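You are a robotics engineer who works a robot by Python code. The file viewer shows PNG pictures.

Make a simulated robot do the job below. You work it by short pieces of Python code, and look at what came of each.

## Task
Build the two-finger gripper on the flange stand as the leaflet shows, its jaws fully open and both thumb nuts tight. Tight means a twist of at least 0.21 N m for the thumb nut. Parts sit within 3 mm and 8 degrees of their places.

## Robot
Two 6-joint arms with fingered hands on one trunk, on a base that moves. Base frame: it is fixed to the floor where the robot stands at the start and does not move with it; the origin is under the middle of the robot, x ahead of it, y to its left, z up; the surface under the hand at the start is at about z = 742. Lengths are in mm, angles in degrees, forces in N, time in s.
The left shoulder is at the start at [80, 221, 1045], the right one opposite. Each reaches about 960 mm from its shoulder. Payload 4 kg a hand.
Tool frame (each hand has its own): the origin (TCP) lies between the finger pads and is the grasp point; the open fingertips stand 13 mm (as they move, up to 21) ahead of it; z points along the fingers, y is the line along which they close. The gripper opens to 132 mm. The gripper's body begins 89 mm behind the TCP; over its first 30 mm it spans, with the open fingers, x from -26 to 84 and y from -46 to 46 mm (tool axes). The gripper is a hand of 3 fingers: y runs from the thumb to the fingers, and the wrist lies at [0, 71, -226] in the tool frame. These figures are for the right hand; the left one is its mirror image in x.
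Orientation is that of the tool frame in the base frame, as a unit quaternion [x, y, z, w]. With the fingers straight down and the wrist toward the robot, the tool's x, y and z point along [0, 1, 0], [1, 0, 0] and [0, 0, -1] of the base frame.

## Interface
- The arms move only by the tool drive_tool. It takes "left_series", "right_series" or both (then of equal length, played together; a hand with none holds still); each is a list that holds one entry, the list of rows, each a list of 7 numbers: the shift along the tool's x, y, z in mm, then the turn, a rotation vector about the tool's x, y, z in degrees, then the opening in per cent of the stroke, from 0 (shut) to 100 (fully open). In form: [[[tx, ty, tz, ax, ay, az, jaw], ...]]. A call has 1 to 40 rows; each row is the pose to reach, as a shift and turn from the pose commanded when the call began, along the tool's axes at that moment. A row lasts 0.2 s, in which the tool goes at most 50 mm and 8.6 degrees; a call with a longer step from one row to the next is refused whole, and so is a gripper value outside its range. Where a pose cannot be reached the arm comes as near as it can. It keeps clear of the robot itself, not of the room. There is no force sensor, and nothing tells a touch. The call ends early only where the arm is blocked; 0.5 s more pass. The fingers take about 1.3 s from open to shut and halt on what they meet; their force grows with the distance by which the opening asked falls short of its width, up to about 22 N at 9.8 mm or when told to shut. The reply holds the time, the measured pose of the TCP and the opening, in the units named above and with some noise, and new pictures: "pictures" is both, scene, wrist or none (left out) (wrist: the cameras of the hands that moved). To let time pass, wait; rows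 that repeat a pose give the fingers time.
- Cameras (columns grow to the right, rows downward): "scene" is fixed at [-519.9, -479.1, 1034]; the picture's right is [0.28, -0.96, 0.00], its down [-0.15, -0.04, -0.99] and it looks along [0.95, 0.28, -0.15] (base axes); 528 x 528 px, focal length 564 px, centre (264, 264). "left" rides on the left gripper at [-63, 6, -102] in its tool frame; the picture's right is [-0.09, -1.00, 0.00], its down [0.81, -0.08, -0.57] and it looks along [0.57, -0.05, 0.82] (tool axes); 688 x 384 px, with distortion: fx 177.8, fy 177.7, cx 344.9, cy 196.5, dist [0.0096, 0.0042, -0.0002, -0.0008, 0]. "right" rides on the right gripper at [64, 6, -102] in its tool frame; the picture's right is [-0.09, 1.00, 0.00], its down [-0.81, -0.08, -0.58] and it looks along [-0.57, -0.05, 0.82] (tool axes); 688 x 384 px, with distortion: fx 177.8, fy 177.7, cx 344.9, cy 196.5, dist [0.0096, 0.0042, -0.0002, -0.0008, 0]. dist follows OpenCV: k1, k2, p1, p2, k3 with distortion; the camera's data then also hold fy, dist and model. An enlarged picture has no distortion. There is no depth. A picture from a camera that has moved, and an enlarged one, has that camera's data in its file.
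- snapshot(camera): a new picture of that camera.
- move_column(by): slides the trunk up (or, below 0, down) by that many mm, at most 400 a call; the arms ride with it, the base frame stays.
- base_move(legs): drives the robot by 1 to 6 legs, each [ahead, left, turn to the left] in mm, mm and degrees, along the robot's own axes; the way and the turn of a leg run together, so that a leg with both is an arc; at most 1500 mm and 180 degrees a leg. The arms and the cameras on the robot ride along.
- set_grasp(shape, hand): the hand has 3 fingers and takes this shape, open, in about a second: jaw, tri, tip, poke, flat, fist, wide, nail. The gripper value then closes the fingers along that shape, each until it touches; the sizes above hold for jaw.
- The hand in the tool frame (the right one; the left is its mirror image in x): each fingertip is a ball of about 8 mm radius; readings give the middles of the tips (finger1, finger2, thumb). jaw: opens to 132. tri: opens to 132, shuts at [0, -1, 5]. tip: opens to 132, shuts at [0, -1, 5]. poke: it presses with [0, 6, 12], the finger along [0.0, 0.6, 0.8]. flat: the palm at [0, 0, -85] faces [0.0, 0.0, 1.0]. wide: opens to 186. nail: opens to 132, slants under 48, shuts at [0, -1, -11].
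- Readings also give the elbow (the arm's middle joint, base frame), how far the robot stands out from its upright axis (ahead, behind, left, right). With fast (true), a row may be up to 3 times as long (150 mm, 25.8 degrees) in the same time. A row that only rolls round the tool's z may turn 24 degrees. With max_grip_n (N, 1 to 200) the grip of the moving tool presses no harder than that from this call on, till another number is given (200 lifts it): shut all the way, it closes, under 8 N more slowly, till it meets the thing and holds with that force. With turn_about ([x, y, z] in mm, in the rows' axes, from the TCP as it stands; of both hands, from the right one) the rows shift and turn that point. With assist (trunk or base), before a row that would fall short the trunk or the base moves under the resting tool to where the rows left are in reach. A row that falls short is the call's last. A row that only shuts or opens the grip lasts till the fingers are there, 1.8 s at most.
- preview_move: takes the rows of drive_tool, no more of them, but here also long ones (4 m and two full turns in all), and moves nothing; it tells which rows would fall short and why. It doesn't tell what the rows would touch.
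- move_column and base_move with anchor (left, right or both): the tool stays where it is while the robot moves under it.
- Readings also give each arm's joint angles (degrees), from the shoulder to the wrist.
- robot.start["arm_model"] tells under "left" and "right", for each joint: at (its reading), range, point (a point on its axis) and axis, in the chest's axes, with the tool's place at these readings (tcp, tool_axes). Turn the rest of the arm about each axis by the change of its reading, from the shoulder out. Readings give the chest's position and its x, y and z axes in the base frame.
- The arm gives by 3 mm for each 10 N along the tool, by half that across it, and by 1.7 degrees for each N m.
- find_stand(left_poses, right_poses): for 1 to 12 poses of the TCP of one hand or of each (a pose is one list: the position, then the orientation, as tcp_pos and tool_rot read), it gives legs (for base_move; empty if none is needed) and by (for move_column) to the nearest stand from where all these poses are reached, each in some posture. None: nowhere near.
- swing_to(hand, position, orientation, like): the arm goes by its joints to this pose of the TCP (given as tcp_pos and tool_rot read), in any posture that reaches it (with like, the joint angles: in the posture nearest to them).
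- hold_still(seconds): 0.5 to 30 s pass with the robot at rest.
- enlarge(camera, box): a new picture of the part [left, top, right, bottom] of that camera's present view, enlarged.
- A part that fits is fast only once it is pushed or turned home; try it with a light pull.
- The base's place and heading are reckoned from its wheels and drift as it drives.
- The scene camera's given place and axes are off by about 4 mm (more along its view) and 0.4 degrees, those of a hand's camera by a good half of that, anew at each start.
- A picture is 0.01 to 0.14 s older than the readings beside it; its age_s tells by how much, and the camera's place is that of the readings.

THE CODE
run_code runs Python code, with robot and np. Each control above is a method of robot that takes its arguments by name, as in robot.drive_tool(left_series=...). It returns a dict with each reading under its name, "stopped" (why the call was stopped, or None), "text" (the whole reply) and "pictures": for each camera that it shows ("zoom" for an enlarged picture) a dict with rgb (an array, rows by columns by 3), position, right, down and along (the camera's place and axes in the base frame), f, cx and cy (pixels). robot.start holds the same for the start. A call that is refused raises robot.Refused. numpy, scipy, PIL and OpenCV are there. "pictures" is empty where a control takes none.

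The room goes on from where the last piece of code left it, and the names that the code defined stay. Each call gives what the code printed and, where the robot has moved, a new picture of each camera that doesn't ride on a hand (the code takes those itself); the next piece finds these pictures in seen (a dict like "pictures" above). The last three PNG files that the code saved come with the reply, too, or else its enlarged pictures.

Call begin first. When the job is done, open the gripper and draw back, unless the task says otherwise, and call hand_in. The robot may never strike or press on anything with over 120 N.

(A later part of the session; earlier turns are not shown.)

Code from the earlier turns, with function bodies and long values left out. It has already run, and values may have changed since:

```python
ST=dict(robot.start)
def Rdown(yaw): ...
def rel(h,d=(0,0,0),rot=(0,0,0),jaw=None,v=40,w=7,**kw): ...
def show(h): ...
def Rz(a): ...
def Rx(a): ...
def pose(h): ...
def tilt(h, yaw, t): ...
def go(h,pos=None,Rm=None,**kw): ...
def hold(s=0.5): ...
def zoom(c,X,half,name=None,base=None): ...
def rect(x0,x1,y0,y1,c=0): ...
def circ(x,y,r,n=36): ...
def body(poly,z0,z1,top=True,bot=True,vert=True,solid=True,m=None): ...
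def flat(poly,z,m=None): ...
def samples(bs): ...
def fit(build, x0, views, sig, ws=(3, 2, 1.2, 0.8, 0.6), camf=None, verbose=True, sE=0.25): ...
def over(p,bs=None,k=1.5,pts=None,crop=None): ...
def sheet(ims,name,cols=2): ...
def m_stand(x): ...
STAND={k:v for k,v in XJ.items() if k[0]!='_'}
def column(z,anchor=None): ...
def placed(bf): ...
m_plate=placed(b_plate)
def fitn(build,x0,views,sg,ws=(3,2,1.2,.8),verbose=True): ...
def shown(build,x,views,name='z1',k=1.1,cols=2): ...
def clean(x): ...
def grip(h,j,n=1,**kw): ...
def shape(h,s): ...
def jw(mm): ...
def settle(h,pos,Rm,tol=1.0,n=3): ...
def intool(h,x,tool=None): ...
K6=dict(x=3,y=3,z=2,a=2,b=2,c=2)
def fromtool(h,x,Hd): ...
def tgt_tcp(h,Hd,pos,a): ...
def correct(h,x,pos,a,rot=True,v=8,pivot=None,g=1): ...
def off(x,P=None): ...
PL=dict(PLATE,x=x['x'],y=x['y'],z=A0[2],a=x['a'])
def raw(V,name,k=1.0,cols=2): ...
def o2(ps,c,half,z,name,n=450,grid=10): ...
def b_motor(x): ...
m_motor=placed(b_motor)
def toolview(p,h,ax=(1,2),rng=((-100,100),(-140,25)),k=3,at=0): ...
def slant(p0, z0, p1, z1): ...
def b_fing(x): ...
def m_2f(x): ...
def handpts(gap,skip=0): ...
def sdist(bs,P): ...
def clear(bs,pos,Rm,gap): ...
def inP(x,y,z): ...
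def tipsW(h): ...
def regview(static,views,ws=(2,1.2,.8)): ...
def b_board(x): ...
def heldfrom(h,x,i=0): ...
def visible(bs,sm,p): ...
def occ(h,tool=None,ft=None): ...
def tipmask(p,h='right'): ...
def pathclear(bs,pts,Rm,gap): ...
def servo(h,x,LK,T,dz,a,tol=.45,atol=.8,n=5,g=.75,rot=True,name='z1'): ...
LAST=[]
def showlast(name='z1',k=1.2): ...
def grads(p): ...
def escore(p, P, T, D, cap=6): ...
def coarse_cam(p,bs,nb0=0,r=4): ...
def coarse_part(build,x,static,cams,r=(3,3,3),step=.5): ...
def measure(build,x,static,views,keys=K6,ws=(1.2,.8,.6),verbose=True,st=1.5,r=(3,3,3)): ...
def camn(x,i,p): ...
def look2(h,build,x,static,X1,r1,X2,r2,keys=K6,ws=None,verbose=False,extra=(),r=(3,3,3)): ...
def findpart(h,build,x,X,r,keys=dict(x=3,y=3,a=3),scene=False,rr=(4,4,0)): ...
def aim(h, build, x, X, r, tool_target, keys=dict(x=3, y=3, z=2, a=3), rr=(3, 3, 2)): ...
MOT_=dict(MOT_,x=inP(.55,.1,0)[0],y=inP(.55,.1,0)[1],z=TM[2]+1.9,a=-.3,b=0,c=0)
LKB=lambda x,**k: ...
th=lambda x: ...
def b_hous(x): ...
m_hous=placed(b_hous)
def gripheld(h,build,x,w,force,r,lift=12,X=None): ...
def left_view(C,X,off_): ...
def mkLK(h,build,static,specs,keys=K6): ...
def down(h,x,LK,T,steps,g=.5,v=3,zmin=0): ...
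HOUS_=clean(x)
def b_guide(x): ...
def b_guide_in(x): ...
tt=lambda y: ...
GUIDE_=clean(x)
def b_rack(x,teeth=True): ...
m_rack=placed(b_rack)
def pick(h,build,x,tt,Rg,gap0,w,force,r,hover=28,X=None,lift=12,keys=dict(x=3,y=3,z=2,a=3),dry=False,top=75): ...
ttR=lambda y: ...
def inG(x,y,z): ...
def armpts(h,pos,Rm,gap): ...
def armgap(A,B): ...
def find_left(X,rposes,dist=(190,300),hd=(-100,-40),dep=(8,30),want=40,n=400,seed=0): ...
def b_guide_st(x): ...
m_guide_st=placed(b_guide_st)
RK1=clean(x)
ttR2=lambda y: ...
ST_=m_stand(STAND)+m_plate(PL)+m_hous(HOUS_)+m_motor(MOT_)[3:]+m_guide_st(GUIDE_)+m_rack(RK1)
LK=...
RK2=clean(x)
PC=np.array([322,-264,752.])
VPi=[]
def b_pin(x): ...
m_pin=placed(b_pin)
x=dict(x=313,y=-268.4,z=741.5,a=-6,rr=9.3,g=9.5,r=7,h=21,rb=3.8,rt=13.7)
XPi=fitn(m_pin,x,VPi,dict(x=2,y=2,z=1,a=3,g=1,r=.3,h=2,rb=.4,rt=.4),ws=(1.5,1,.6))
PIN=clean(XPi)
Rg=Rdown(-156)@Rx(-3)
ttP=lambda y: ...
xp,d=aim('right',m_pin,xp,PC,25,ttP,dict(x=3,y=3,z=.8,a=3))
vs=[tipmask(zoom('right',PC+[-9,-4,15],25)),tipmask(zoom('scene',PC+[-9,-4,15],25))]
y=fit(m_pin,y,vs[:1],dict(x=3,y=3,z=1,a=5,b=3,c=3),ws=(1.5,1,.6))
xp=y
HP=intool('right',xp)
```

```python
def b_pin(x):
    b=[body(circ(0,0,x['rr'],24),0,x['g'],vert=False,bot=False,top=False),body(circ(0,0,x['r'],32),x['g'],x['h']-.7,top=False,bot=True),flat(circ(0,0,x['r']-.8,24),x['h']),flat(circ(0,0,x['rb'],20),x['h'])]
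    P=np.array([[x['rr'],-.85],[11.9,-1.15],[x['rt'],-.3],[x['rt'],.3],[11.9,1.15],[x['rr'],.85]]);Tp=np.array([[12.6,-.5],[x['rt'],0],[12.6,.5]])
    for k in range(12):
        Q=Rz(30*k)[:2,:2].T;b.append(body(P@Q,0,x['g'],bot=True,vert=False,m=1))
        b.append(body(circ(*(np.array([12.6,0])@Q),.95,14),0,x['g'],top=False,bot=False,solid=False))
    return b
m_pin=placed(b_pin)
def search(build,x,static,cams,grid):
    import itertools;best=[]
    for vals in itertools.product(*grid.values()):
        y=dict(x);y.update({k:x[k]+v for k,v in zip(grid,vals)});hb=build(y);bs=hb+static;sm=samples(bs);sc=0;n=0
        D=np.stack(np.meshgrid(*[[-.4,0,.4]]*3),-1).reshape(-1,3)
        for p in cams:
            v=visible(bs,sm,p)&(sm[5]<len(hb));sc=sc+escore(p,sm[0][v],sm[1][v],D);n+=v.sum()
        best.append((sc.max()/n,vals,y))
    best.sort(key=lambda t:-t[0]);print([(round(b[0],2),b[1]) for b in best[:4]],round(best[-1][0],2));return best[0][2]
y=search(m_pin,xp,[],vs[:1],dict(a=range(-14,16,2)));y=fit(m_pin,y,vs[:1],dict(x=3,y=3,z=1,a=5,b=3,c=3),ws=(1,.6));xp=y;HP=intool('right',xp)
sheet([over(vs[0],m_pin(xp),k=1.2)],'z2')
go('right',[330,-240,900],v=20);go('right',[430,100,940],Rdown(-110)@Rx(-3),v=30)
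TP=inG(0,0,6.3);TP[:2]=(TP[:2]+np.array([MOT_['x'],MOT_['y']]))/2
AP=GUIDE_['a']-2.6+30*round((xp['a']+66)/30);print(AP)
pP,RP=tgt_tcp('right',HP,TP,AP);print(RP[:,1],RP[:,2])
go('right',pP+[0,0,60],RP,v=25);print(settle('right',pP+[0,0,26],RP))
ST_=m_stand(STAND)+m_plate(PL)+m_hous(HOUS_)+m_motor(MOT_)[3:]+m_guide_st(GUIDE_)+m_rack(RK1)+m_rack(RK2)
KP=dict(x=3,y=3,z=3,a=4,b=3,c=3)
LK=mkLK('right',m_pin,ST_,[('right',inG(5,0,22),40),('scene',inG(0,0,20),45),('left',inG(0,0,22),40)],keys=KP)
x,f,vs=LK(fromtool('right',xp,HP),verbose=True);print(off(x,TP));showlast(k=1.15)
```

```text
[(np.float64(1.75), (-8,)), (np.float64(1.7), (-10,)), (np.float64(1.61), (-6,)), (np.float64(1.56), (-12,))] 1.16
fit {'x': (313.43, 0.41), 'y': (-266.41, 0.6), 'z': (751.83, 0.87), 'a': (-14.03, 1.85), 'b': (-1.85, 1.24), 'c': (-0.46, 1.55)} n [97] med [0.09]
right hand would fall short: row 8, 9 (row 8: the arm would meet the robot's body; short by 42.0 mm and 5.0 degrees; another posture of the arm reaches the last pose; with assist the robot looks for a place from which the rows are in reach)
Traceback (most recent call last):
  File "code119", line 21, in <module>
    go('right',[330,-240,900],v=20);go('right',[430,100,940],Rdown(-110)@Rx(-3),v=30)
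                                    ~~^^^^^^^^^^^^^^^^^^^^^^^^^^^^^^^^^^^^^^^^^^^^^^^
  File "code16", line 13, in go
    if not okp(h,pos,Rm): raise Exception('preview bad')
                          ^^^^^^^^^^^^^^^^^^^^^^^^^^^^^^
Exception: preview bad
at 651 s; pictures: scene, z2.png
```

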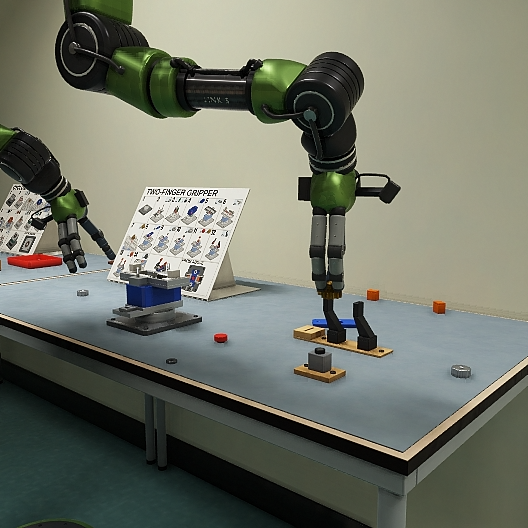

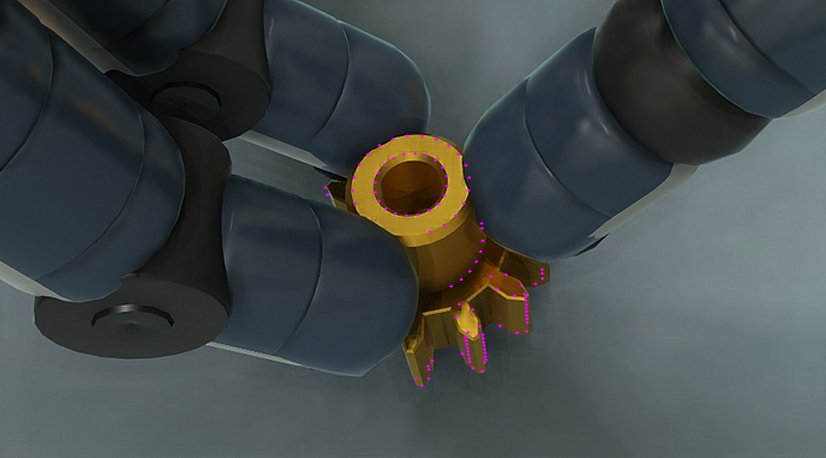

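```python
go('right',[480,-120,930],Rdown(-125)@Rx(-3),v=30);go('right',[470,100,940],Rdown(-100)@Rx(-3),v=30)
TP=inG(0,0,6.3);TP[:2]=(TP[:2]+np.array([MOT_['x'],MOT_['y']]))/2
AP=GUIDE_['a']-2.5+30*round((xp['a']+66)/30);print(AP)
pP,RP=tgt_tcp('right',HP,TP,AP);print(RP[:,1],RP[:,2])
go('right',pP+[0,0,65],RP,v=25);print(settle('right',pP+[0,0,26],RP))
ST_=m_stand(STAND)+m_plate(PL)+m_hous(HOUS_)+m_motor(MOT_)[3:]+m_guide_st(GUIDE_)+m_rack(RK1)+m_rack(RK2)
KP=dict(x=3,y=3,z=3,a=4,b=3,c=3)
LK=mkLK('right',m_pin,ST_,[('right',inG(5,0,22),40),('scene',inG(0,0,20),45),('left',inG(0,0,22),40)],keys=KP)
x,f,vs=LK(fromtool('right',xp,HP),verbose=True);print(off(x,TP));showlast(k=1.15)
```

```text
57.05
[ 0.09 -0.99  0.07] [-0.02 -0.07 -1.  ]
(array([2.67, 0.62, 0.53]), array([-0.17,  0.18,  0.2 ]))
fit {'x': (417.27, 0.15), 'y': (242.54, 0.17), 'z': (858.59, 0.16), 'a': (55.11, 0.57), 'b': (-1.92, 0.79), 'c': (0.83, 0.74)} n [454, 948, 665] med [0.12, 0.18, 0.12]
  cam shifts [array([ 0.13, -0.18, -0.92]), array([-0.26,  0.14, -0.12]), array([-0.87,  1.47, -0.64])]
(array([-0.52, -0.6 , 27.75]), array([55.11, -1.92,  0.83]))
at 659 s; pictures: scene, z1.png
```

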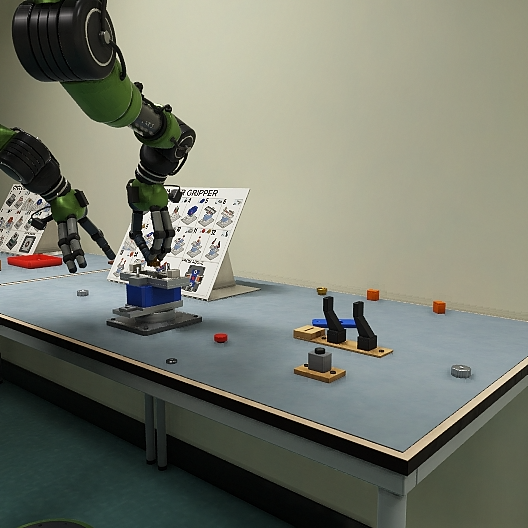

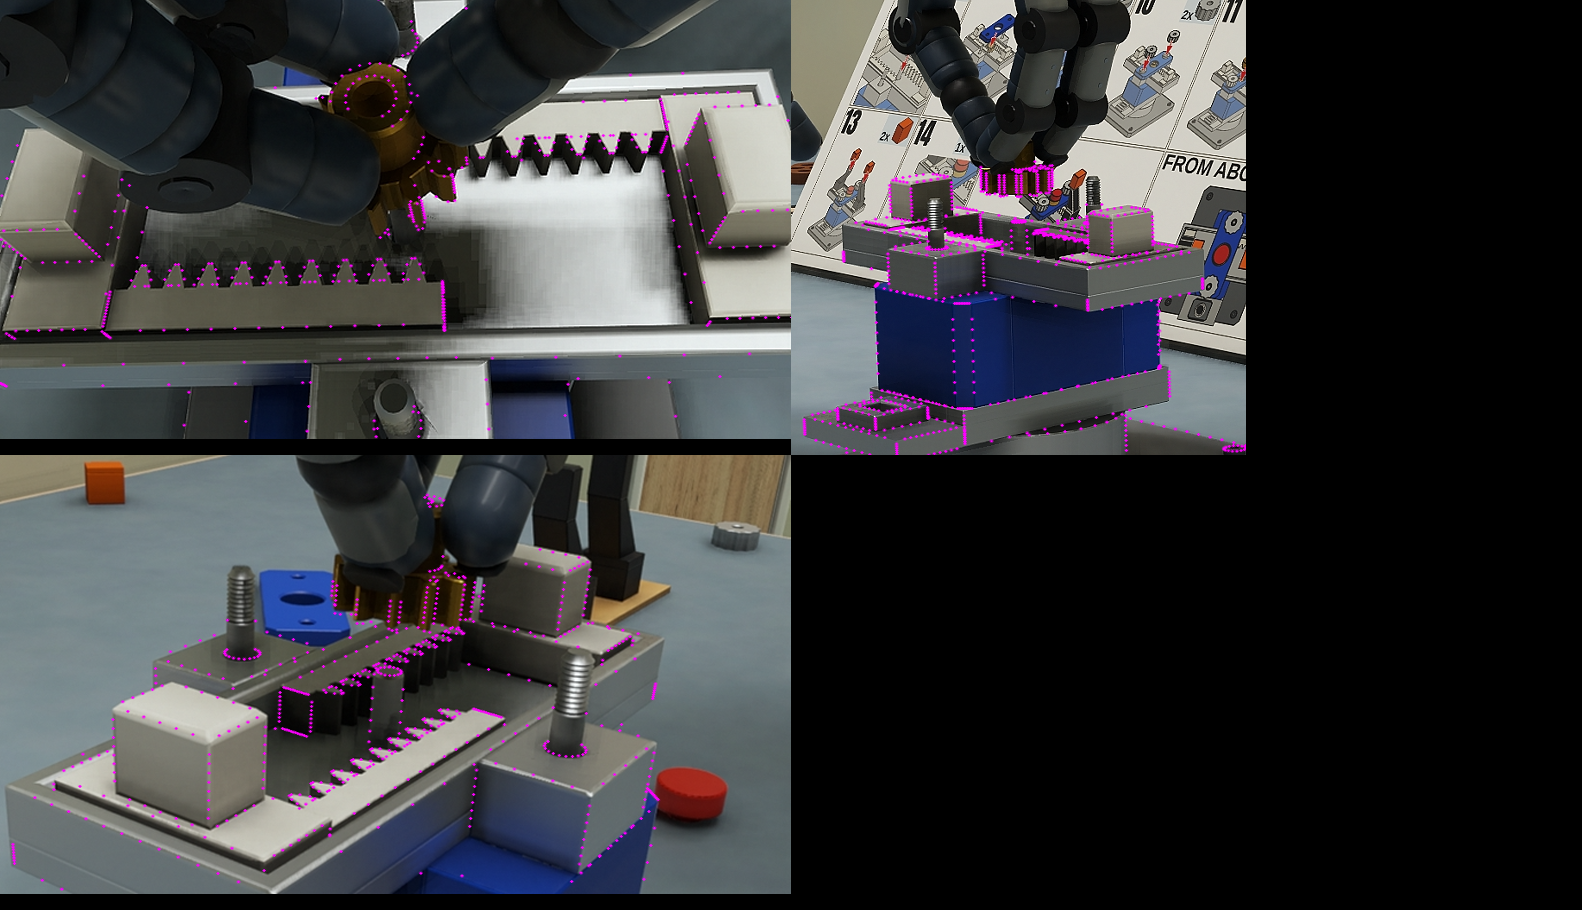

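```python
TP[:2]=np.array([MOT_['x']-.15,MOT_['y']])
x=servo('right',x,LK,TP,18.5,AP,tol=.5,atol=1.5,n=5)
x=down('right',x,LK,TP,[3.5,3.5,3,3]);showlast(k=1.1)
```

```text
servo [-1.04 -0.23 18.64] [56.45 -1.16  0.03]
servo [-0.85 -0.5  18.12] [57.21 -0.86  0.45]
servo [ 0.47 -0.93 18.56] [56.89 -0.03 -0.06]
servo [ 0.45  0.04 18.58] [57.04 -0.2   0.27]
down 3.5 [ 0.29 -0.11 15.41] [56.84 -0.37  0.95] tcp [415.74 247.36 869.  ] gap 4.1
down 3.5 [-0.26  0.48 12.16] [56.8  -1.22  0.95] tcp [415.43 248.53 867.9 ] gap 4.1
down 3 [-0.54  0.88  8.84] [57.13 -1.51  0.65] tcp [414.27 248.67 863.2 ] gap 4.1
down 3 [0.73 0.61 5.3 ] [57.7  -1.82 -0.09] tcp [417.89 248.43 859.5 ] gap 3.8
at 665 s; pictures: scene, z1.png
```

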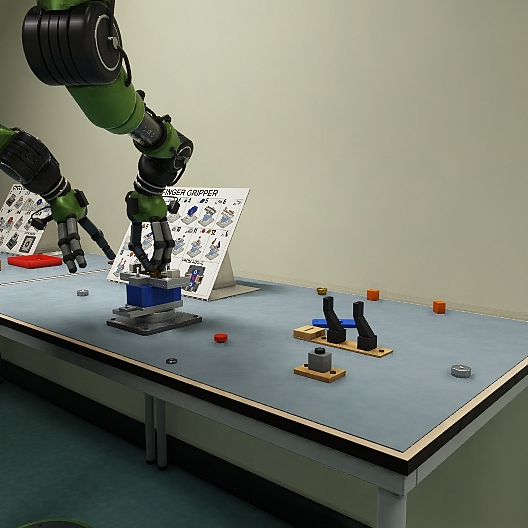

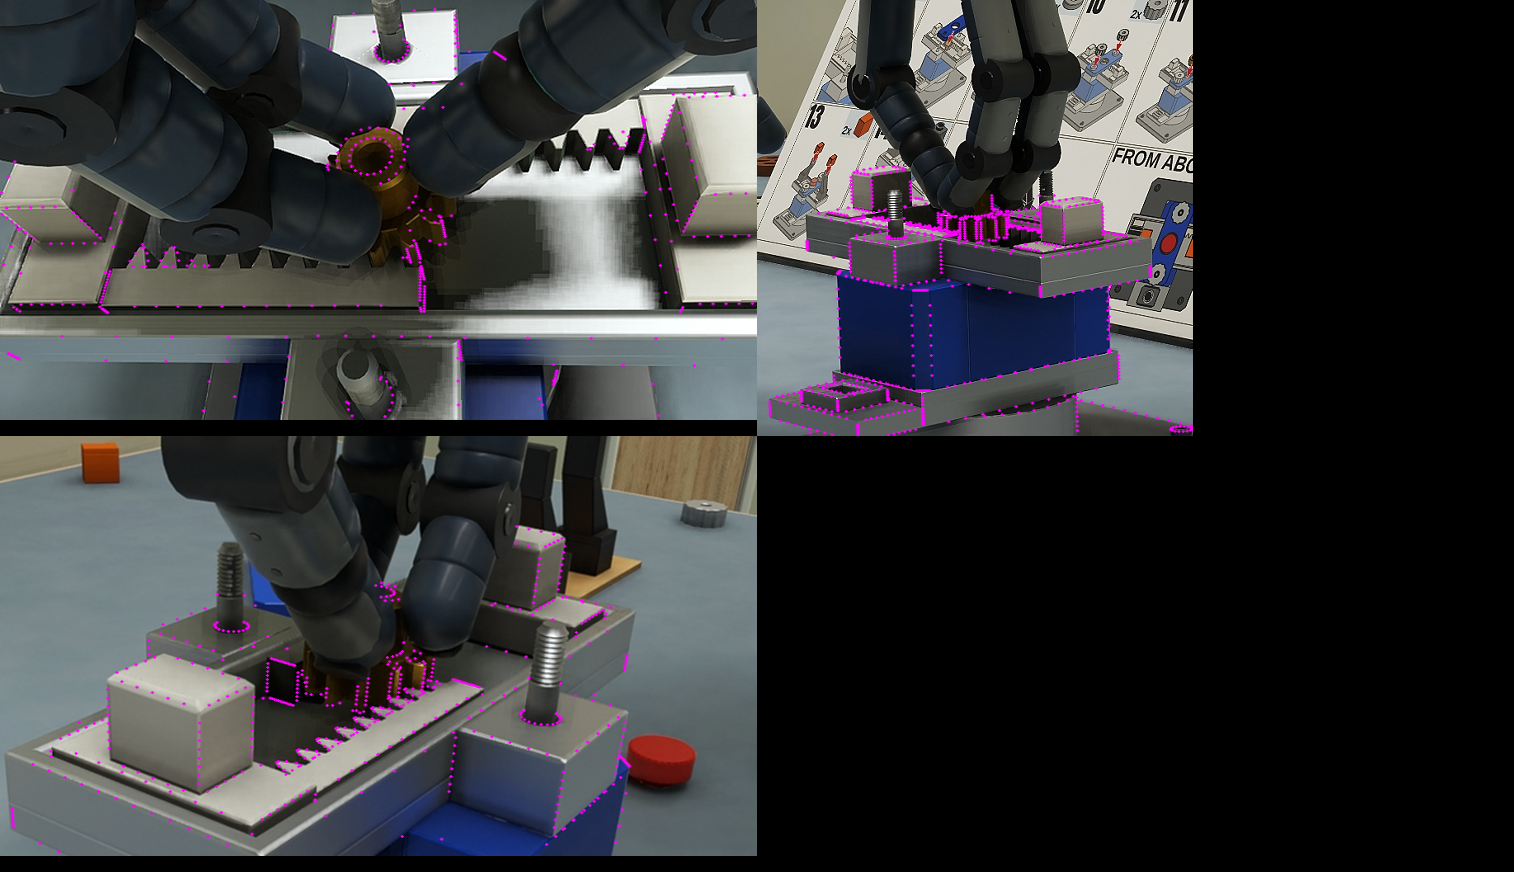

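```python
x=down('right',x,LK,TP,[3,2.5])
grip('right',jw(22),2);rel('right',[0,0,25],v=6);grip('right',jw(70));rel('right',[-18,0,10],v=10)
x,f,vs=LK(dict(x,z=TP[2]));print(off(x,TP));PIN_=clean(x)
sheet([over(vs[0],k=1.3),over(vs[2],k=1.3)],'z1')
```

```text
down 3 [0.2  0.02 1.84] [57.4  -1.99 -0.12] tcp [415.44 247.77 856.5 ] gap 3.8
down 2.5 [ 0.14 -0.09  0.45] [57.46 -1.85 -0.18] tcp [416.11 247.75 855.6 ] gap 3.8
(array([ 0.1 ,  0.02, -0.71]), array([57.41, -0.37, -0.28]))
at 672 s; pictures: scene, z1.png
```

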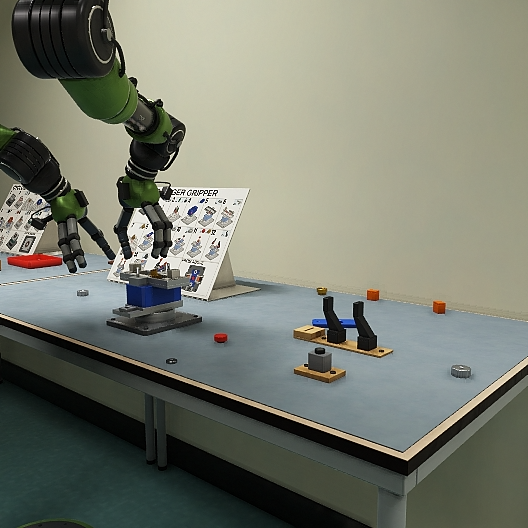

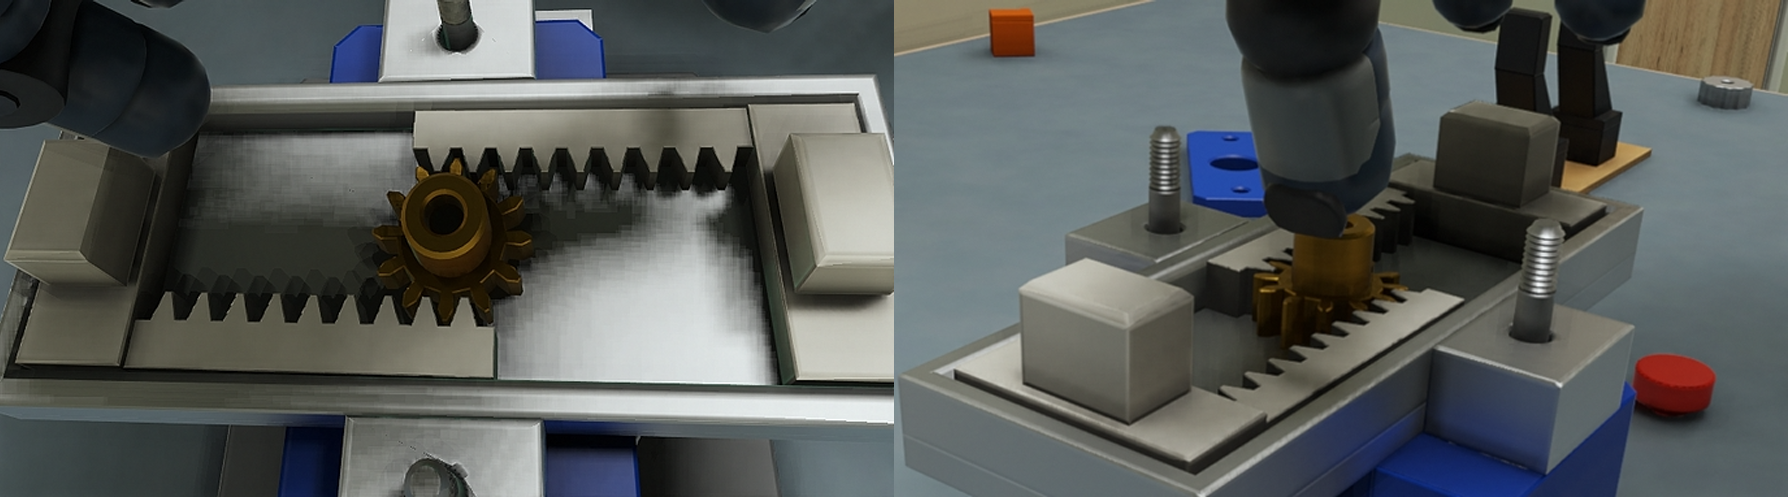

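```python
go('right',[450,180,960],Rdown(-100),jaw=100);go('right',[580,0,980],Rdown(-135))
go('left',pose('left')[0]+[20,45,70]);column(1490);show('left')
BRC=np.array([638,-42,745.]);VBr=[]
go('right',[640,-30,850],Rdown(-143));hold(.5);VBr.append(zoom('right',BRC,60))
go('right',[650,-45,840],tilt('right',-105,15));hold(.5);VBr.append(zoom('right',BRC,60))
VBr.append(zoom('scene',BRC,60));raw(VBr,'z1',1.0,3);o2(VBr[:2],BRC[:2],60,748,'z2',n=600)
```

```text
left [377.49 401.75 850.7 ] yaw -149.4 z [0.225, -0.384, -0.895] gap 131.9 q [-43.3 -41.5   0.  115.3 -45.2 -47.  -72.8] t 678.3
at 682 s; pictures: scene, z2.png
```

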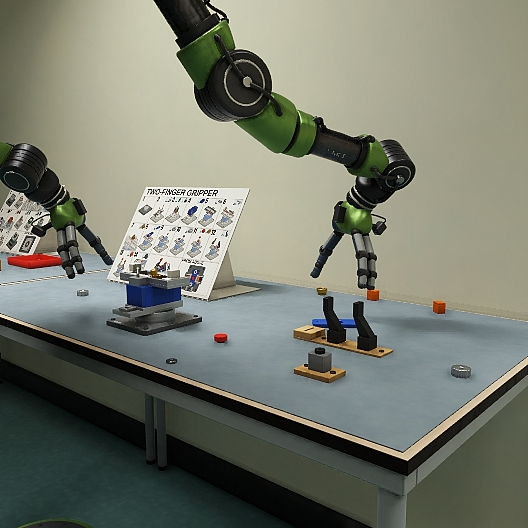

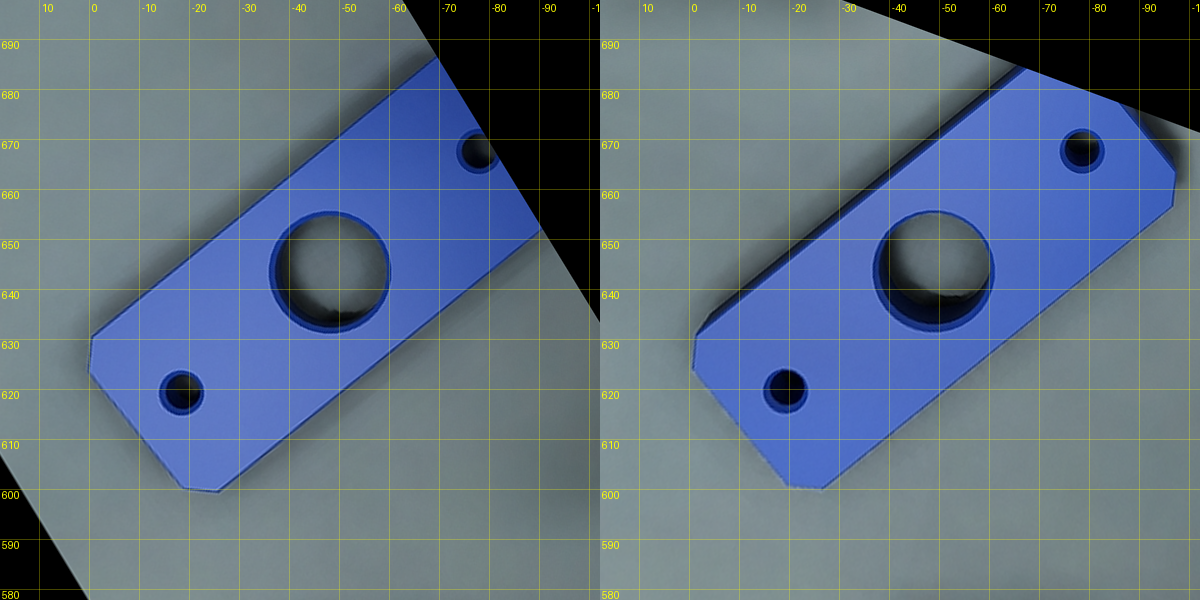

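```python
def b_brid(x):
    return [body(rect(-50,50,-x['W']/2,x['W']/2,5),0,x['h'],m=10),flat(circ(38,0,x['rh'],20),x['h']),flat(circ(-38,0,x['rh'],20),x['h']),flat(circ(0,0,x['rc'],36),x['h'])]
m_brid=placed(b_brid)
x=dict(x=643.6,y=-48.6,z=741.5,a=-51,W=40,h=7,rh=4.5,rc=12.2)
XBr=fitn(m_brid,x,VBr,dict(x=2,y=2,z=1,a=2,W=.5,h=1.5,rh=.4,rc=.5),ws=(2,1.2,.8));shown(m_brid,XBr,VBr,'z1',1.1);BRID=clean(XBr)
```

```text
fit {'x': (643.83, 0.44), 'y': (-48.52, 0.43), 'z': (740.8, 0.56), 'a': (-51.05, 0.16), 'W': (39.85, 0.26), 'h': (7.76, 0.28), 'rh': (4.44, 0.1), 'rc': (12.2, 0.1)} n [119, 171, 136] med [0.14, 0.12, 0.1]
at 682 s; pictures: z1.png
```

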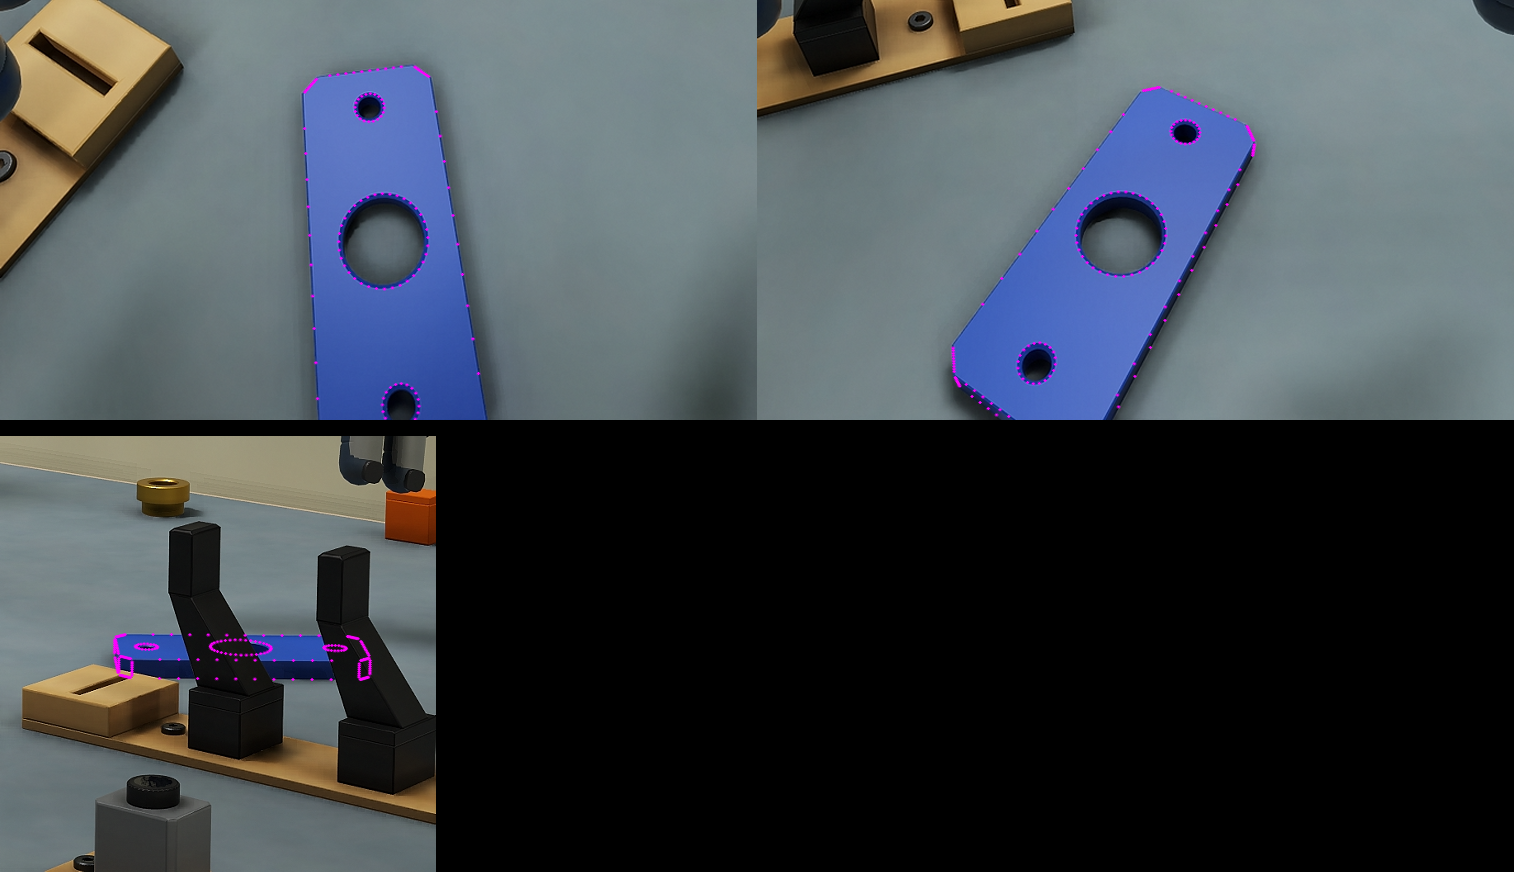

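```python
Rg=Rdown(BRID['a']-90);ttB=lambda y: np.array([y['x'],y['y'],y['z']])+Rg[:,1]*.5
go('right',ttB(BRID)+[0,0,70],Rg);shape('right','nail');grip('right',jw(47),2);print(ST['right_finger_gap'],ST['right_fingertips'])
go('right',ttB(BRID)+[0,0,25],Rg,v=12)
xb,d=aim('right',m_brid,BRID,BRC+[5,-6,0],55,ttB);print(d);rel('right',d+[0,0,11],v=6)
xb,d=aim('right',m_brid,xb,BRC+[5,-6,0],55,ttB);print(d);rel('right',d*[.7,.7,1]+[0,0,4],v=3)
xb,d=aim('right',m_brid,xb,BRC+[5,-6,0],55,ttB);print(d,pose('right')[0])
for i in range(5):
    rel('right',d*[.5,.5,0]+[0,0,-1.5],v=2);z0=d[2]
    xb,d=aim('right',m_brid,xb,BRC+[5,-6,0],55,ttB);print(d,pose('right')[0],ST['right_fingertips'])
    if d[2]-z0<.4 and i>1: break
showlast()
```

```text
47.2 [[12.1, 31.2, -10.9], [-11.8, 31.1, -10.4], [0.3, -33.6, -12.1]]
fit {'x': (643.35, 0.12), 'y': (-47.11, 0.14), 'z': (742.03, 0.27), 'a': (-50.76, 0.21)} n [173] med [0.11]
[ -1.72   4.36 -22.17]
fit {'x': (643.21, 0.13), 'y': (-47.7, 0.15), 'z': (740.95, 0.28), 'a': (-51.01, 0.23)} n [158] med [0.12]
[ -1.18  -1.4  -12.35]
fit {'x': (642.23, 0.15), 'y': (-49.09, 0.19), 'z': (741.82, 0.3), 'a': (-51.01, 0.24)} n [147] med [0.14]
[ 1.02 -2.79 -2.78] [640.82 -46.61 744.6 ]
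fit {'x': (643.65, 0.12), 'y': (-46.88, 0.14), 'z': (742.97, 0.25), 'a': (-51.07, 0.23)} n [170] med [0.13]
[ 1.04  0.33 -1.53] [642.22 -47.52 744.5 ] [[12.1, 31.2, -10.9], [-11.4, 32.2, -11.6], [0.3, -33.6, -12.1]]
fit {'x': (642.84, 0.12), 'y': (-47.85, 0.15), 'z': (741.33, 0.26), 'a': (-50.99, 0.23)} n [165] med [0.12]
[ 0.77  1.57 -0.87] [641.68 -49.73 742.2 ] [[12.1, 31.2, -10.9], [-11.4, 32.2, -11.6], [0.3, -33.6, -12.1]]
fit {'x': (642.99, 0.12), 'y': (-47.61, 0.15), 'z': (741.67, 0.25), 'a': (-50.95, 0.23)} n [162] med [0.12]
[ 0.43 -0.27  0.77] [642.17 -47.65 740.9 ] [[12.1, 31.2, -10.9], [-11.4, 32.2, -11.6], [0.3, -33.6, -12.1]]
fit {'x': (642.48, 0.12), 'y': (-48.11, 0.15), 'z': (741.91, 0.24), 'a': (-50.97, 0.23)} n [159] med [0.12]
[ 1.2  -1.41  2.41] [640.89 -47.01 739.5 ] [[12.1, 31.2, -10.9], [-11.4, 32.2, -11.6], [0.3, -32.1, -11.8]]
fit {'x': (643.75, 0.14), 'y': (-48.31, 0.17), 'z': (740.97, 0.27), 'a': (-50.99, 0.24)} n [150] med [0.13]
[ 2.39 -1.2   1.27] [640.97 -47.42 739.7 ] [[12.1, 31.2, -10.9], [-11.4, 32.2, -11.6], [0.3, -32.1, -11.8]]
at 694 s; pictures: scene, z1.png
```

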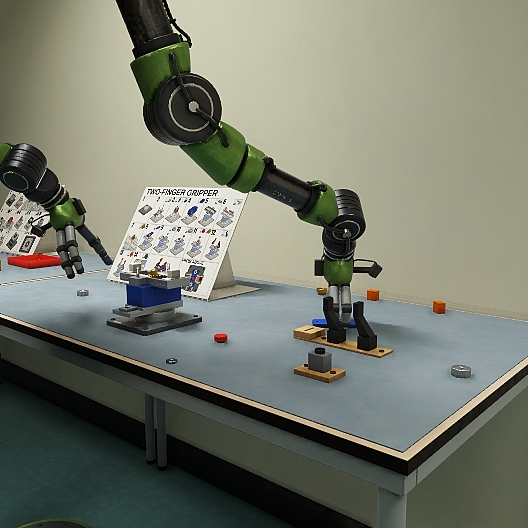

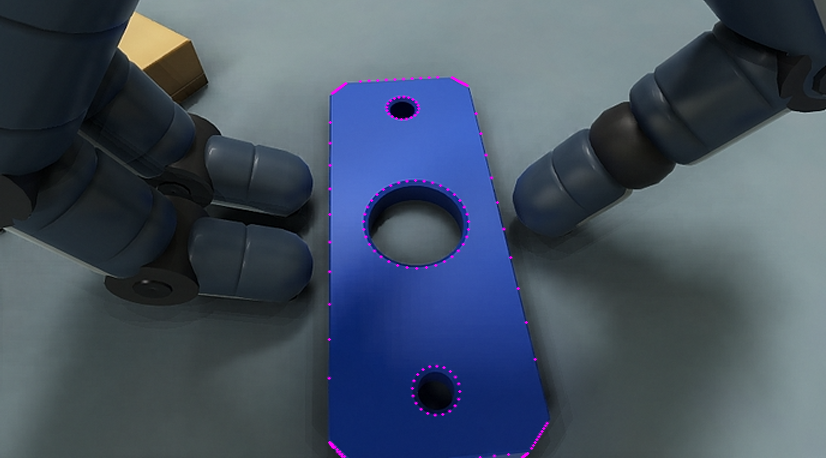

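```python
grip('right',0,2,max_grip_n=5);print(ST['right_finger_gap'],ST['right_fingertips'])
rel('right',[0,0,16],v=8);hold(.5);print(ST['right_finger_gap'],ST['right_fingertips'])
v=tipmask(zoom('right',BRC+[5,-6,10],55));z=zoom('scene',BRC+[5,-6,20],45);raw([v,z],'z1',1.2)
```

```text
36.8 [[12.1, 23.7, -10.4], [-12.0, 25.3, -11.3], [-0.3, -28.8, -12.5]]
36.0 [[12.6, 24.8, -11.3], [-12.0, 25.3, -11.3], [0.1, -27.4, -11.9]]
at 697 s; pictures: scene, z1.png
```

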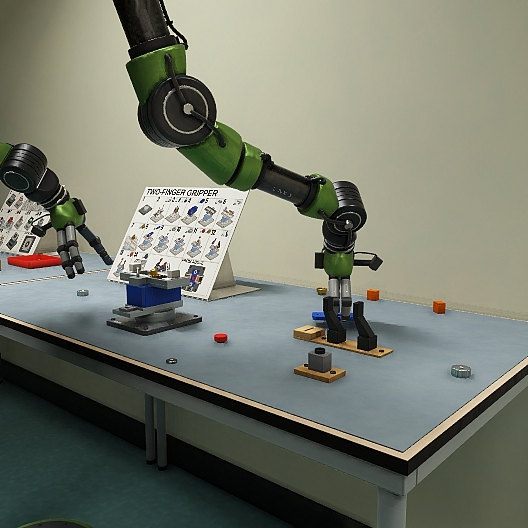

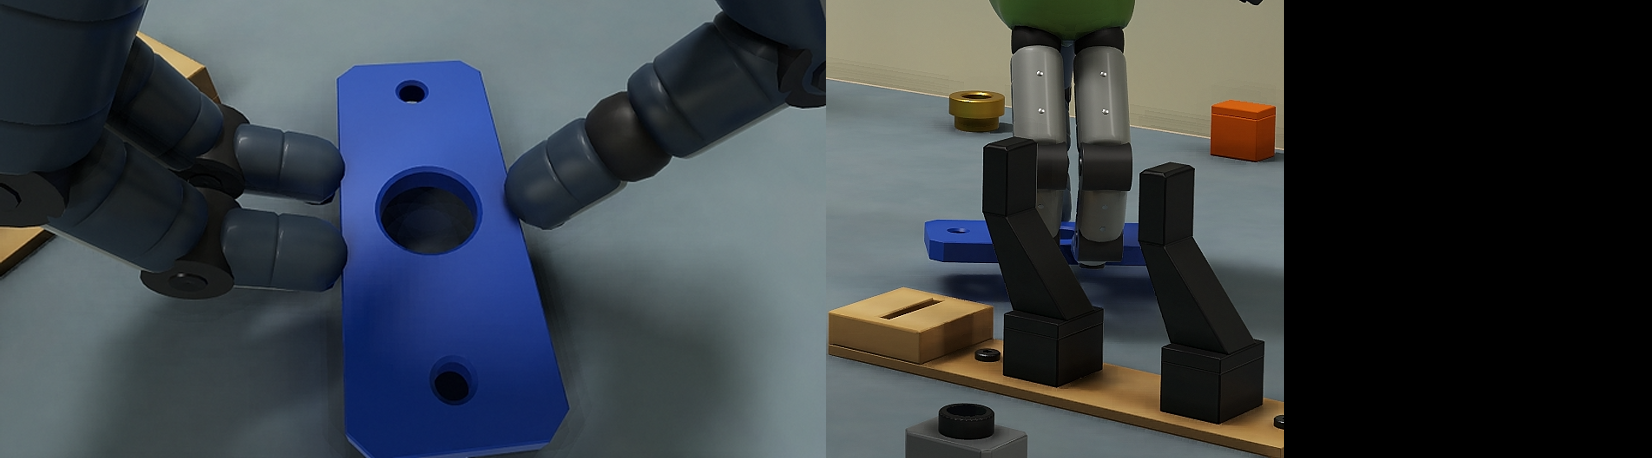

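```python
xb=findpart('right',m_brid,dict(xb,z=xb['z']+10,b=0,c=0),BRC+[5,-6,10],55,dict(K6,c=5),(3,3,4));print(intool('right',xb)[0])
hold(3)
xb=findpart('right',m_brid,xb,BRC+[5,-6,10],55,dict(K6,c=5),(2,2,2));HBr=intool('right',xb);print(HBr[0],ST['right_fingertips']);showlast()
```

```text
fit {'x': (645.22, 0.16), 'y': (-45.34, 0.19), 'z': (754.97, 0.39), 'a': (-50.24, 0.24), 'b': (0.47, 0.41), 'c': (-1.56, 0.84)} n [175] med [0.1]
[-0.18 -3.49 -0.07]
fit {'x': (645.5, 0.12), 'y': (-45.86, 0.14), 'z': (755.58, 0.31), 'a': (-50.35, 0.22), 'b': (0.02, 0.36), 'c': (-1.7, 0.81)} n [169] med [0.04]
[ 0.28 -3.31 -0.77] [[12.6, 24.8, -11.3], [-12.0, 25.3, -11.3], [0.1, -27.4, -11.9]]
at 700 s; pictures: scene, z1.png
```

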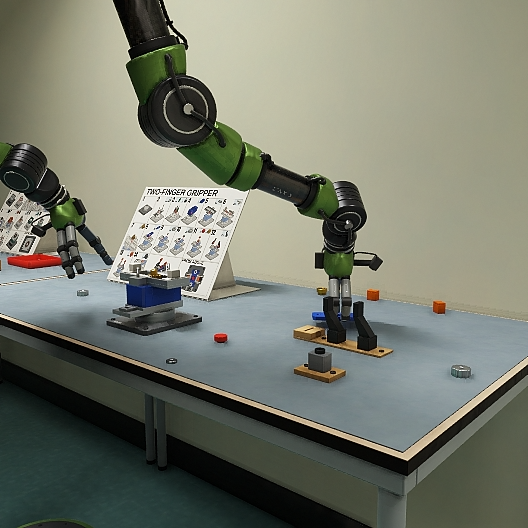

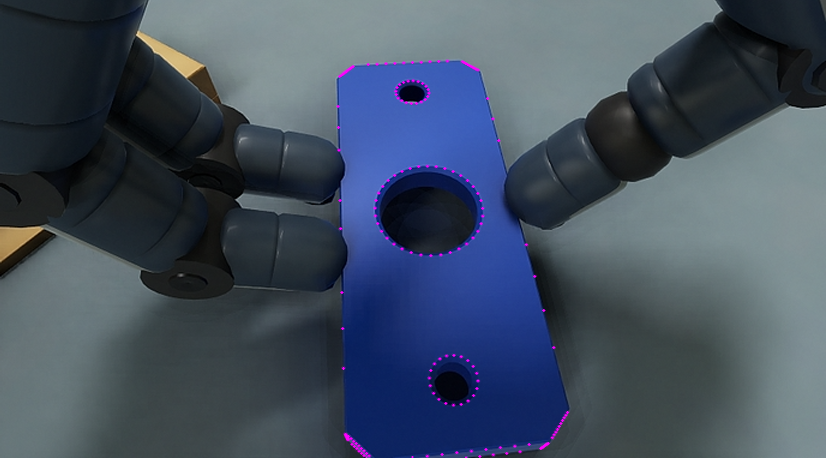

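```python
TBr=inG(0.2,0,16.5)
pB,RB=tgt_tcp('right',HBr,TBr,GUIDE_['a']);print(pB,RB[:,2])
go('right',[640,20,790],v=12);go('right',[540,130,795],RB,v=15,w=4)
column(1583);show('right');print(ST['right_fingertips'])
left_view([305,450,935],inG(0,0,25),-8)
go('right',[530,140,pB[2]+55],v=10);go('right',pB+[0,0,50],RB,v=12);go('right',pB+[0,0,27],RB,v=8)
ST_=m_stand(STAND)+m_plate(PL)+m_hous(HOUS_)+m_guide_st(GUIDE_)+m_rack(RK1)+m_rack(RK2)+m_pin(PIN_)[:4]
LK=mkLK('right',m_brid,ST_,[('right',lambda o:o+[12,0,0],60),('scene',inG(0,0,25),65),('left',inG(0,0,25),55)],keys=dict(K6,c=4))
x,f,vs=LK(fromtool('right',xb,HBr),verbose=True);print(off(x,TBr));showlast(k=1.1)
```

```text
[417.2  239.82 840.17] [-0.    0.03 -1.  ]
right [536.85 130.1  885.1 ] yaw -91.2 z [0.002, 0.031, -1.0] gap 0.0 q [  4.4  -4.6   0.   84.6  41.9 -84.2  81.3] t 707.2
[[11.7, 2.9, -11.9], [-12.2, 3.2, -12.0], [-0.1, -6.4, -12.5]]
left [361.51 363.87 874.2 ] yaw -151.5 z [0.216, -0.399, -0.891] gap 131.9 q [-61.  -34.8   0.  100.3 -53.5 -52.5 -51.5] t 708.5
fit {'x': (418.44, 0.21), 'y': (243.94, 0.26), 'z': (867.03, 0.25), 'a': (-0.48, 0.29), 'b': (0.35, 0.34), 'c': (1.3, 0.65)} n [496, 888, 612] med [0.24, 0.18, 0.18]
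  cam shifts [array([-0.49, -0.67, -0.59]), array([-0.23,  0.11, -0.1 ]), array([ 0.16,  0.37, -0.9 ])]
(array([ 0.88,  0.85, 25.99]), array([-0.48,  0.35,  1.3 ]))
at 714 s; pictures: scene, z1.png
```

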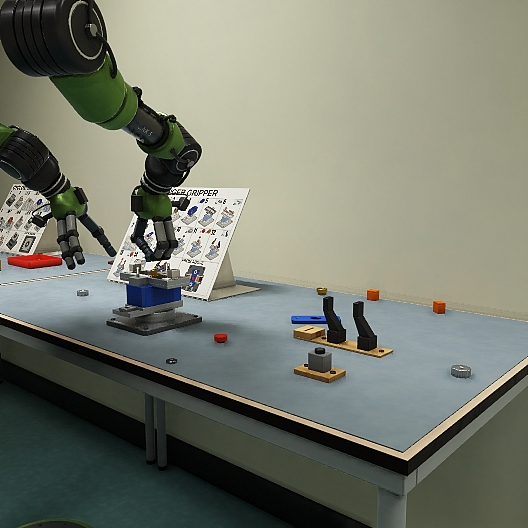

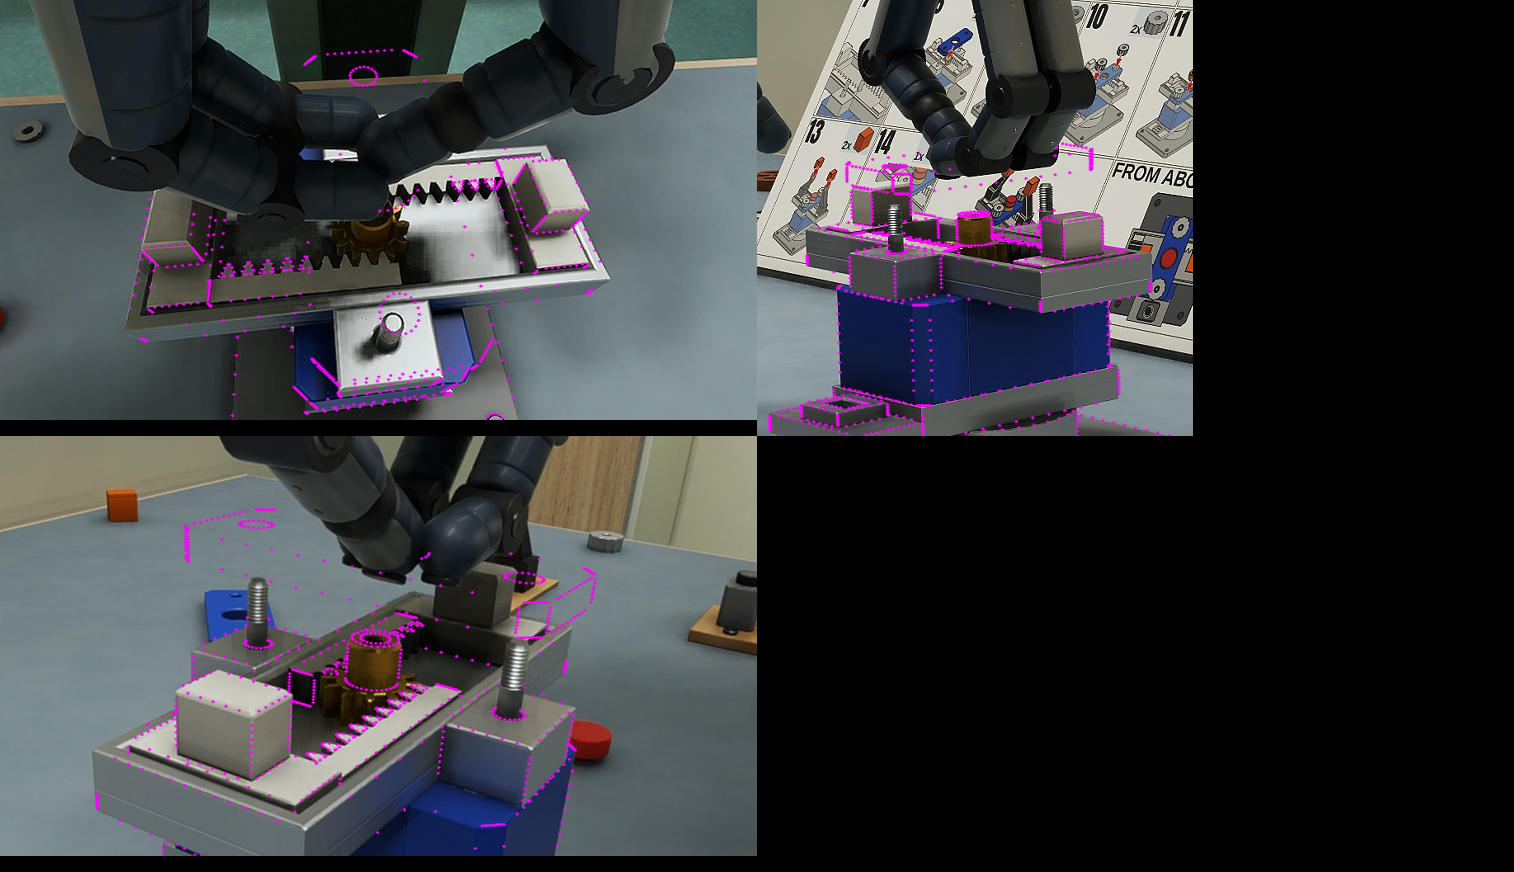

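```python
rel('right',[0,0,40],v=15);go('right',[560,60,960],Rdown(-120))
go('left',pose('left')[0]+[20,40,70]);column(1490)
go('right',[630,20,850],Rdown(-130),jaw=100);hold(.5)
v=zoom('right',[630,10,745],85);raw([v],'z1',1.2);o2([v],[610,0],100,749,'z2',n=800,grid=20)
```

```text
at 721 s; pictures: scene, z1.png, z2.png
```

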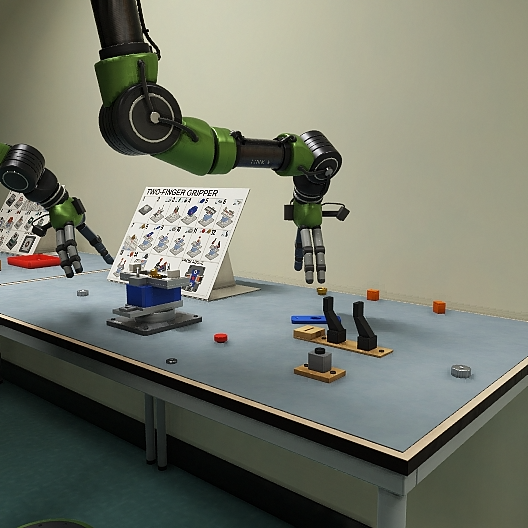

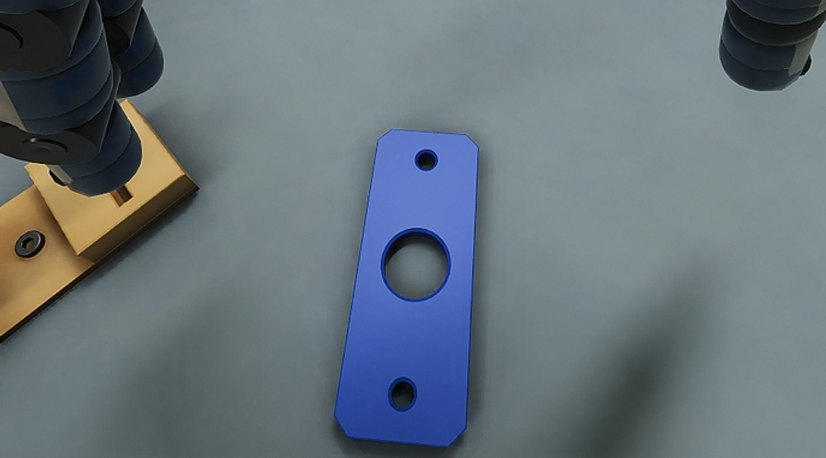

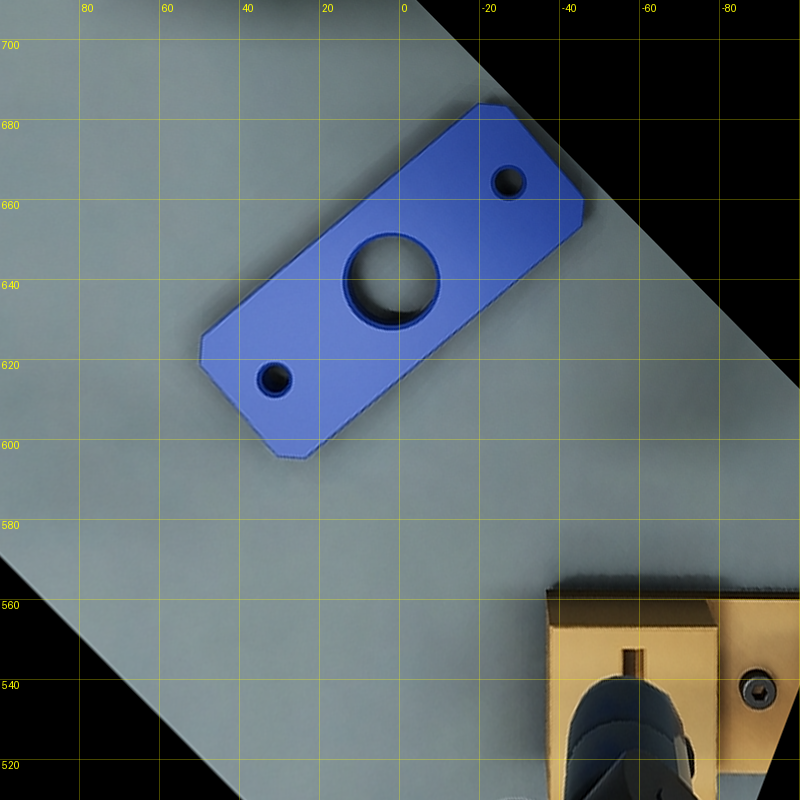

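```python
xb=fit(m_brid,coarse_part(m_brid,dict(BRID,x=639.5,y=2,a=-50,z=741.5),[],[v],(3,3,0)),[v],dict(x=3,y=3,a=3))
def nail_down(h,build,x,Rg,gap,r,zt=739.9,yoff=.5,hover=25,keys=dict(x=3,y=3,z=1,a=3)):
    tt=lambda y: np.array([y['x'],y['y'],y['z']-1.6])+Rg[:,1]*yoff
    X=np.array([x['x'],x['y'],745])
    if ST[h+'_shape']!='nail': shape(h,'nail')
    go(h,tt(x)+[0,0,hover],Rg,jaw=jw(gap),v=20)
    y,d=aim(h,build,x,X,r,tt,keys,(4,4,1));rel(h,d+[0,0,11],v=6)
    y,d=aim(h,build,y,X,r,tt,keys,(3,3,1));rel(h,d*[.7,.7,1]+[0,0,4],v=3)
    for i in range(3):
        y,d=aim(h,build,y,X,r,tt,keys,(3,3,1));print(d)
        if np.hypot(d[0],d[1])<1: break
        rel(h,d*[.6,.6,0],v=3)
    dz=(d[2]+(zt-pose(h)[0][2]))/2
    rel(h,[0,0,dz-1.3],v=2);y,d=aim(h,build,y,X,r,tt,keys,(3,3,1));print('down',d,pose(h)[0],ST[h+'_fingertips'])
    return y
xb=nail_down('right',m_brid,xb,Rdown(xb['a']-90),47,55)
grip('right',0,2,max_grip_n=6);print(ST['right_finger_gap']);rel('right',[0,0,2.5],v=2)
p0=pose('right')[0]
rel('right',[-15,-54,0],[0,0,-xb['a']],v=8,w=5);print(ST['right_finger_gap'])
xb=findpart('right',m_brid,dict(xb,x=xb['x']-15,y=xb['y']-54,a=0),[615,-52,745],65,dict(x=3,y=3,z=1,a=3),(5,5,1));showlast()
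```

```text
fit {'x': (639.75, 0.12), 'y': (1.91, 0.12), 'a': (-49.91, 0.26)} n [156] med [0.14]
fit {'x': (639.33, 0.12), 'y': (2.24, 0.15), 'z': (741.01, 0.28), 'a': (-49.82, 0.21)} n [164] med [0.1]
fit {'x': (639.19, 0.12), 'y': (2.4, 0.14), 'z': (741.29, 0.25), 'a': (-49.88, 0.23)} n [168] med [0.13]
fit {'x': (639.23, 0.13), 'y': (2.99, 0.15), 'z': (742.53, 0.24), 'a': (-49.88, 0.24)} n [170] med [0.16]
[ 0.4  -0.64 -3.77]
fit {'x': (640.09, 0.12), 'y': (2.64, 0.14), 'z': (741.68, 0.25), 'a': (-49.86, 0.23)} n [165] med [0.1]
down [-0.76 -1.13 -1.12] [640.47   3.45 741.2 ] [[12.2, 30.9, -11.5], [-11.9, 30.5, -11.4], [-0.2, -31.7, -11.7]]
37.0
31.2
fit {'x': (627.31, 0.22), 'y': (-45.73, 0.13), 'z': (741.01, 0.29), 'a': (-2.69, 0.25)} n [129] med [0.13]
at 731 s; pictures: scene, z1.png
```

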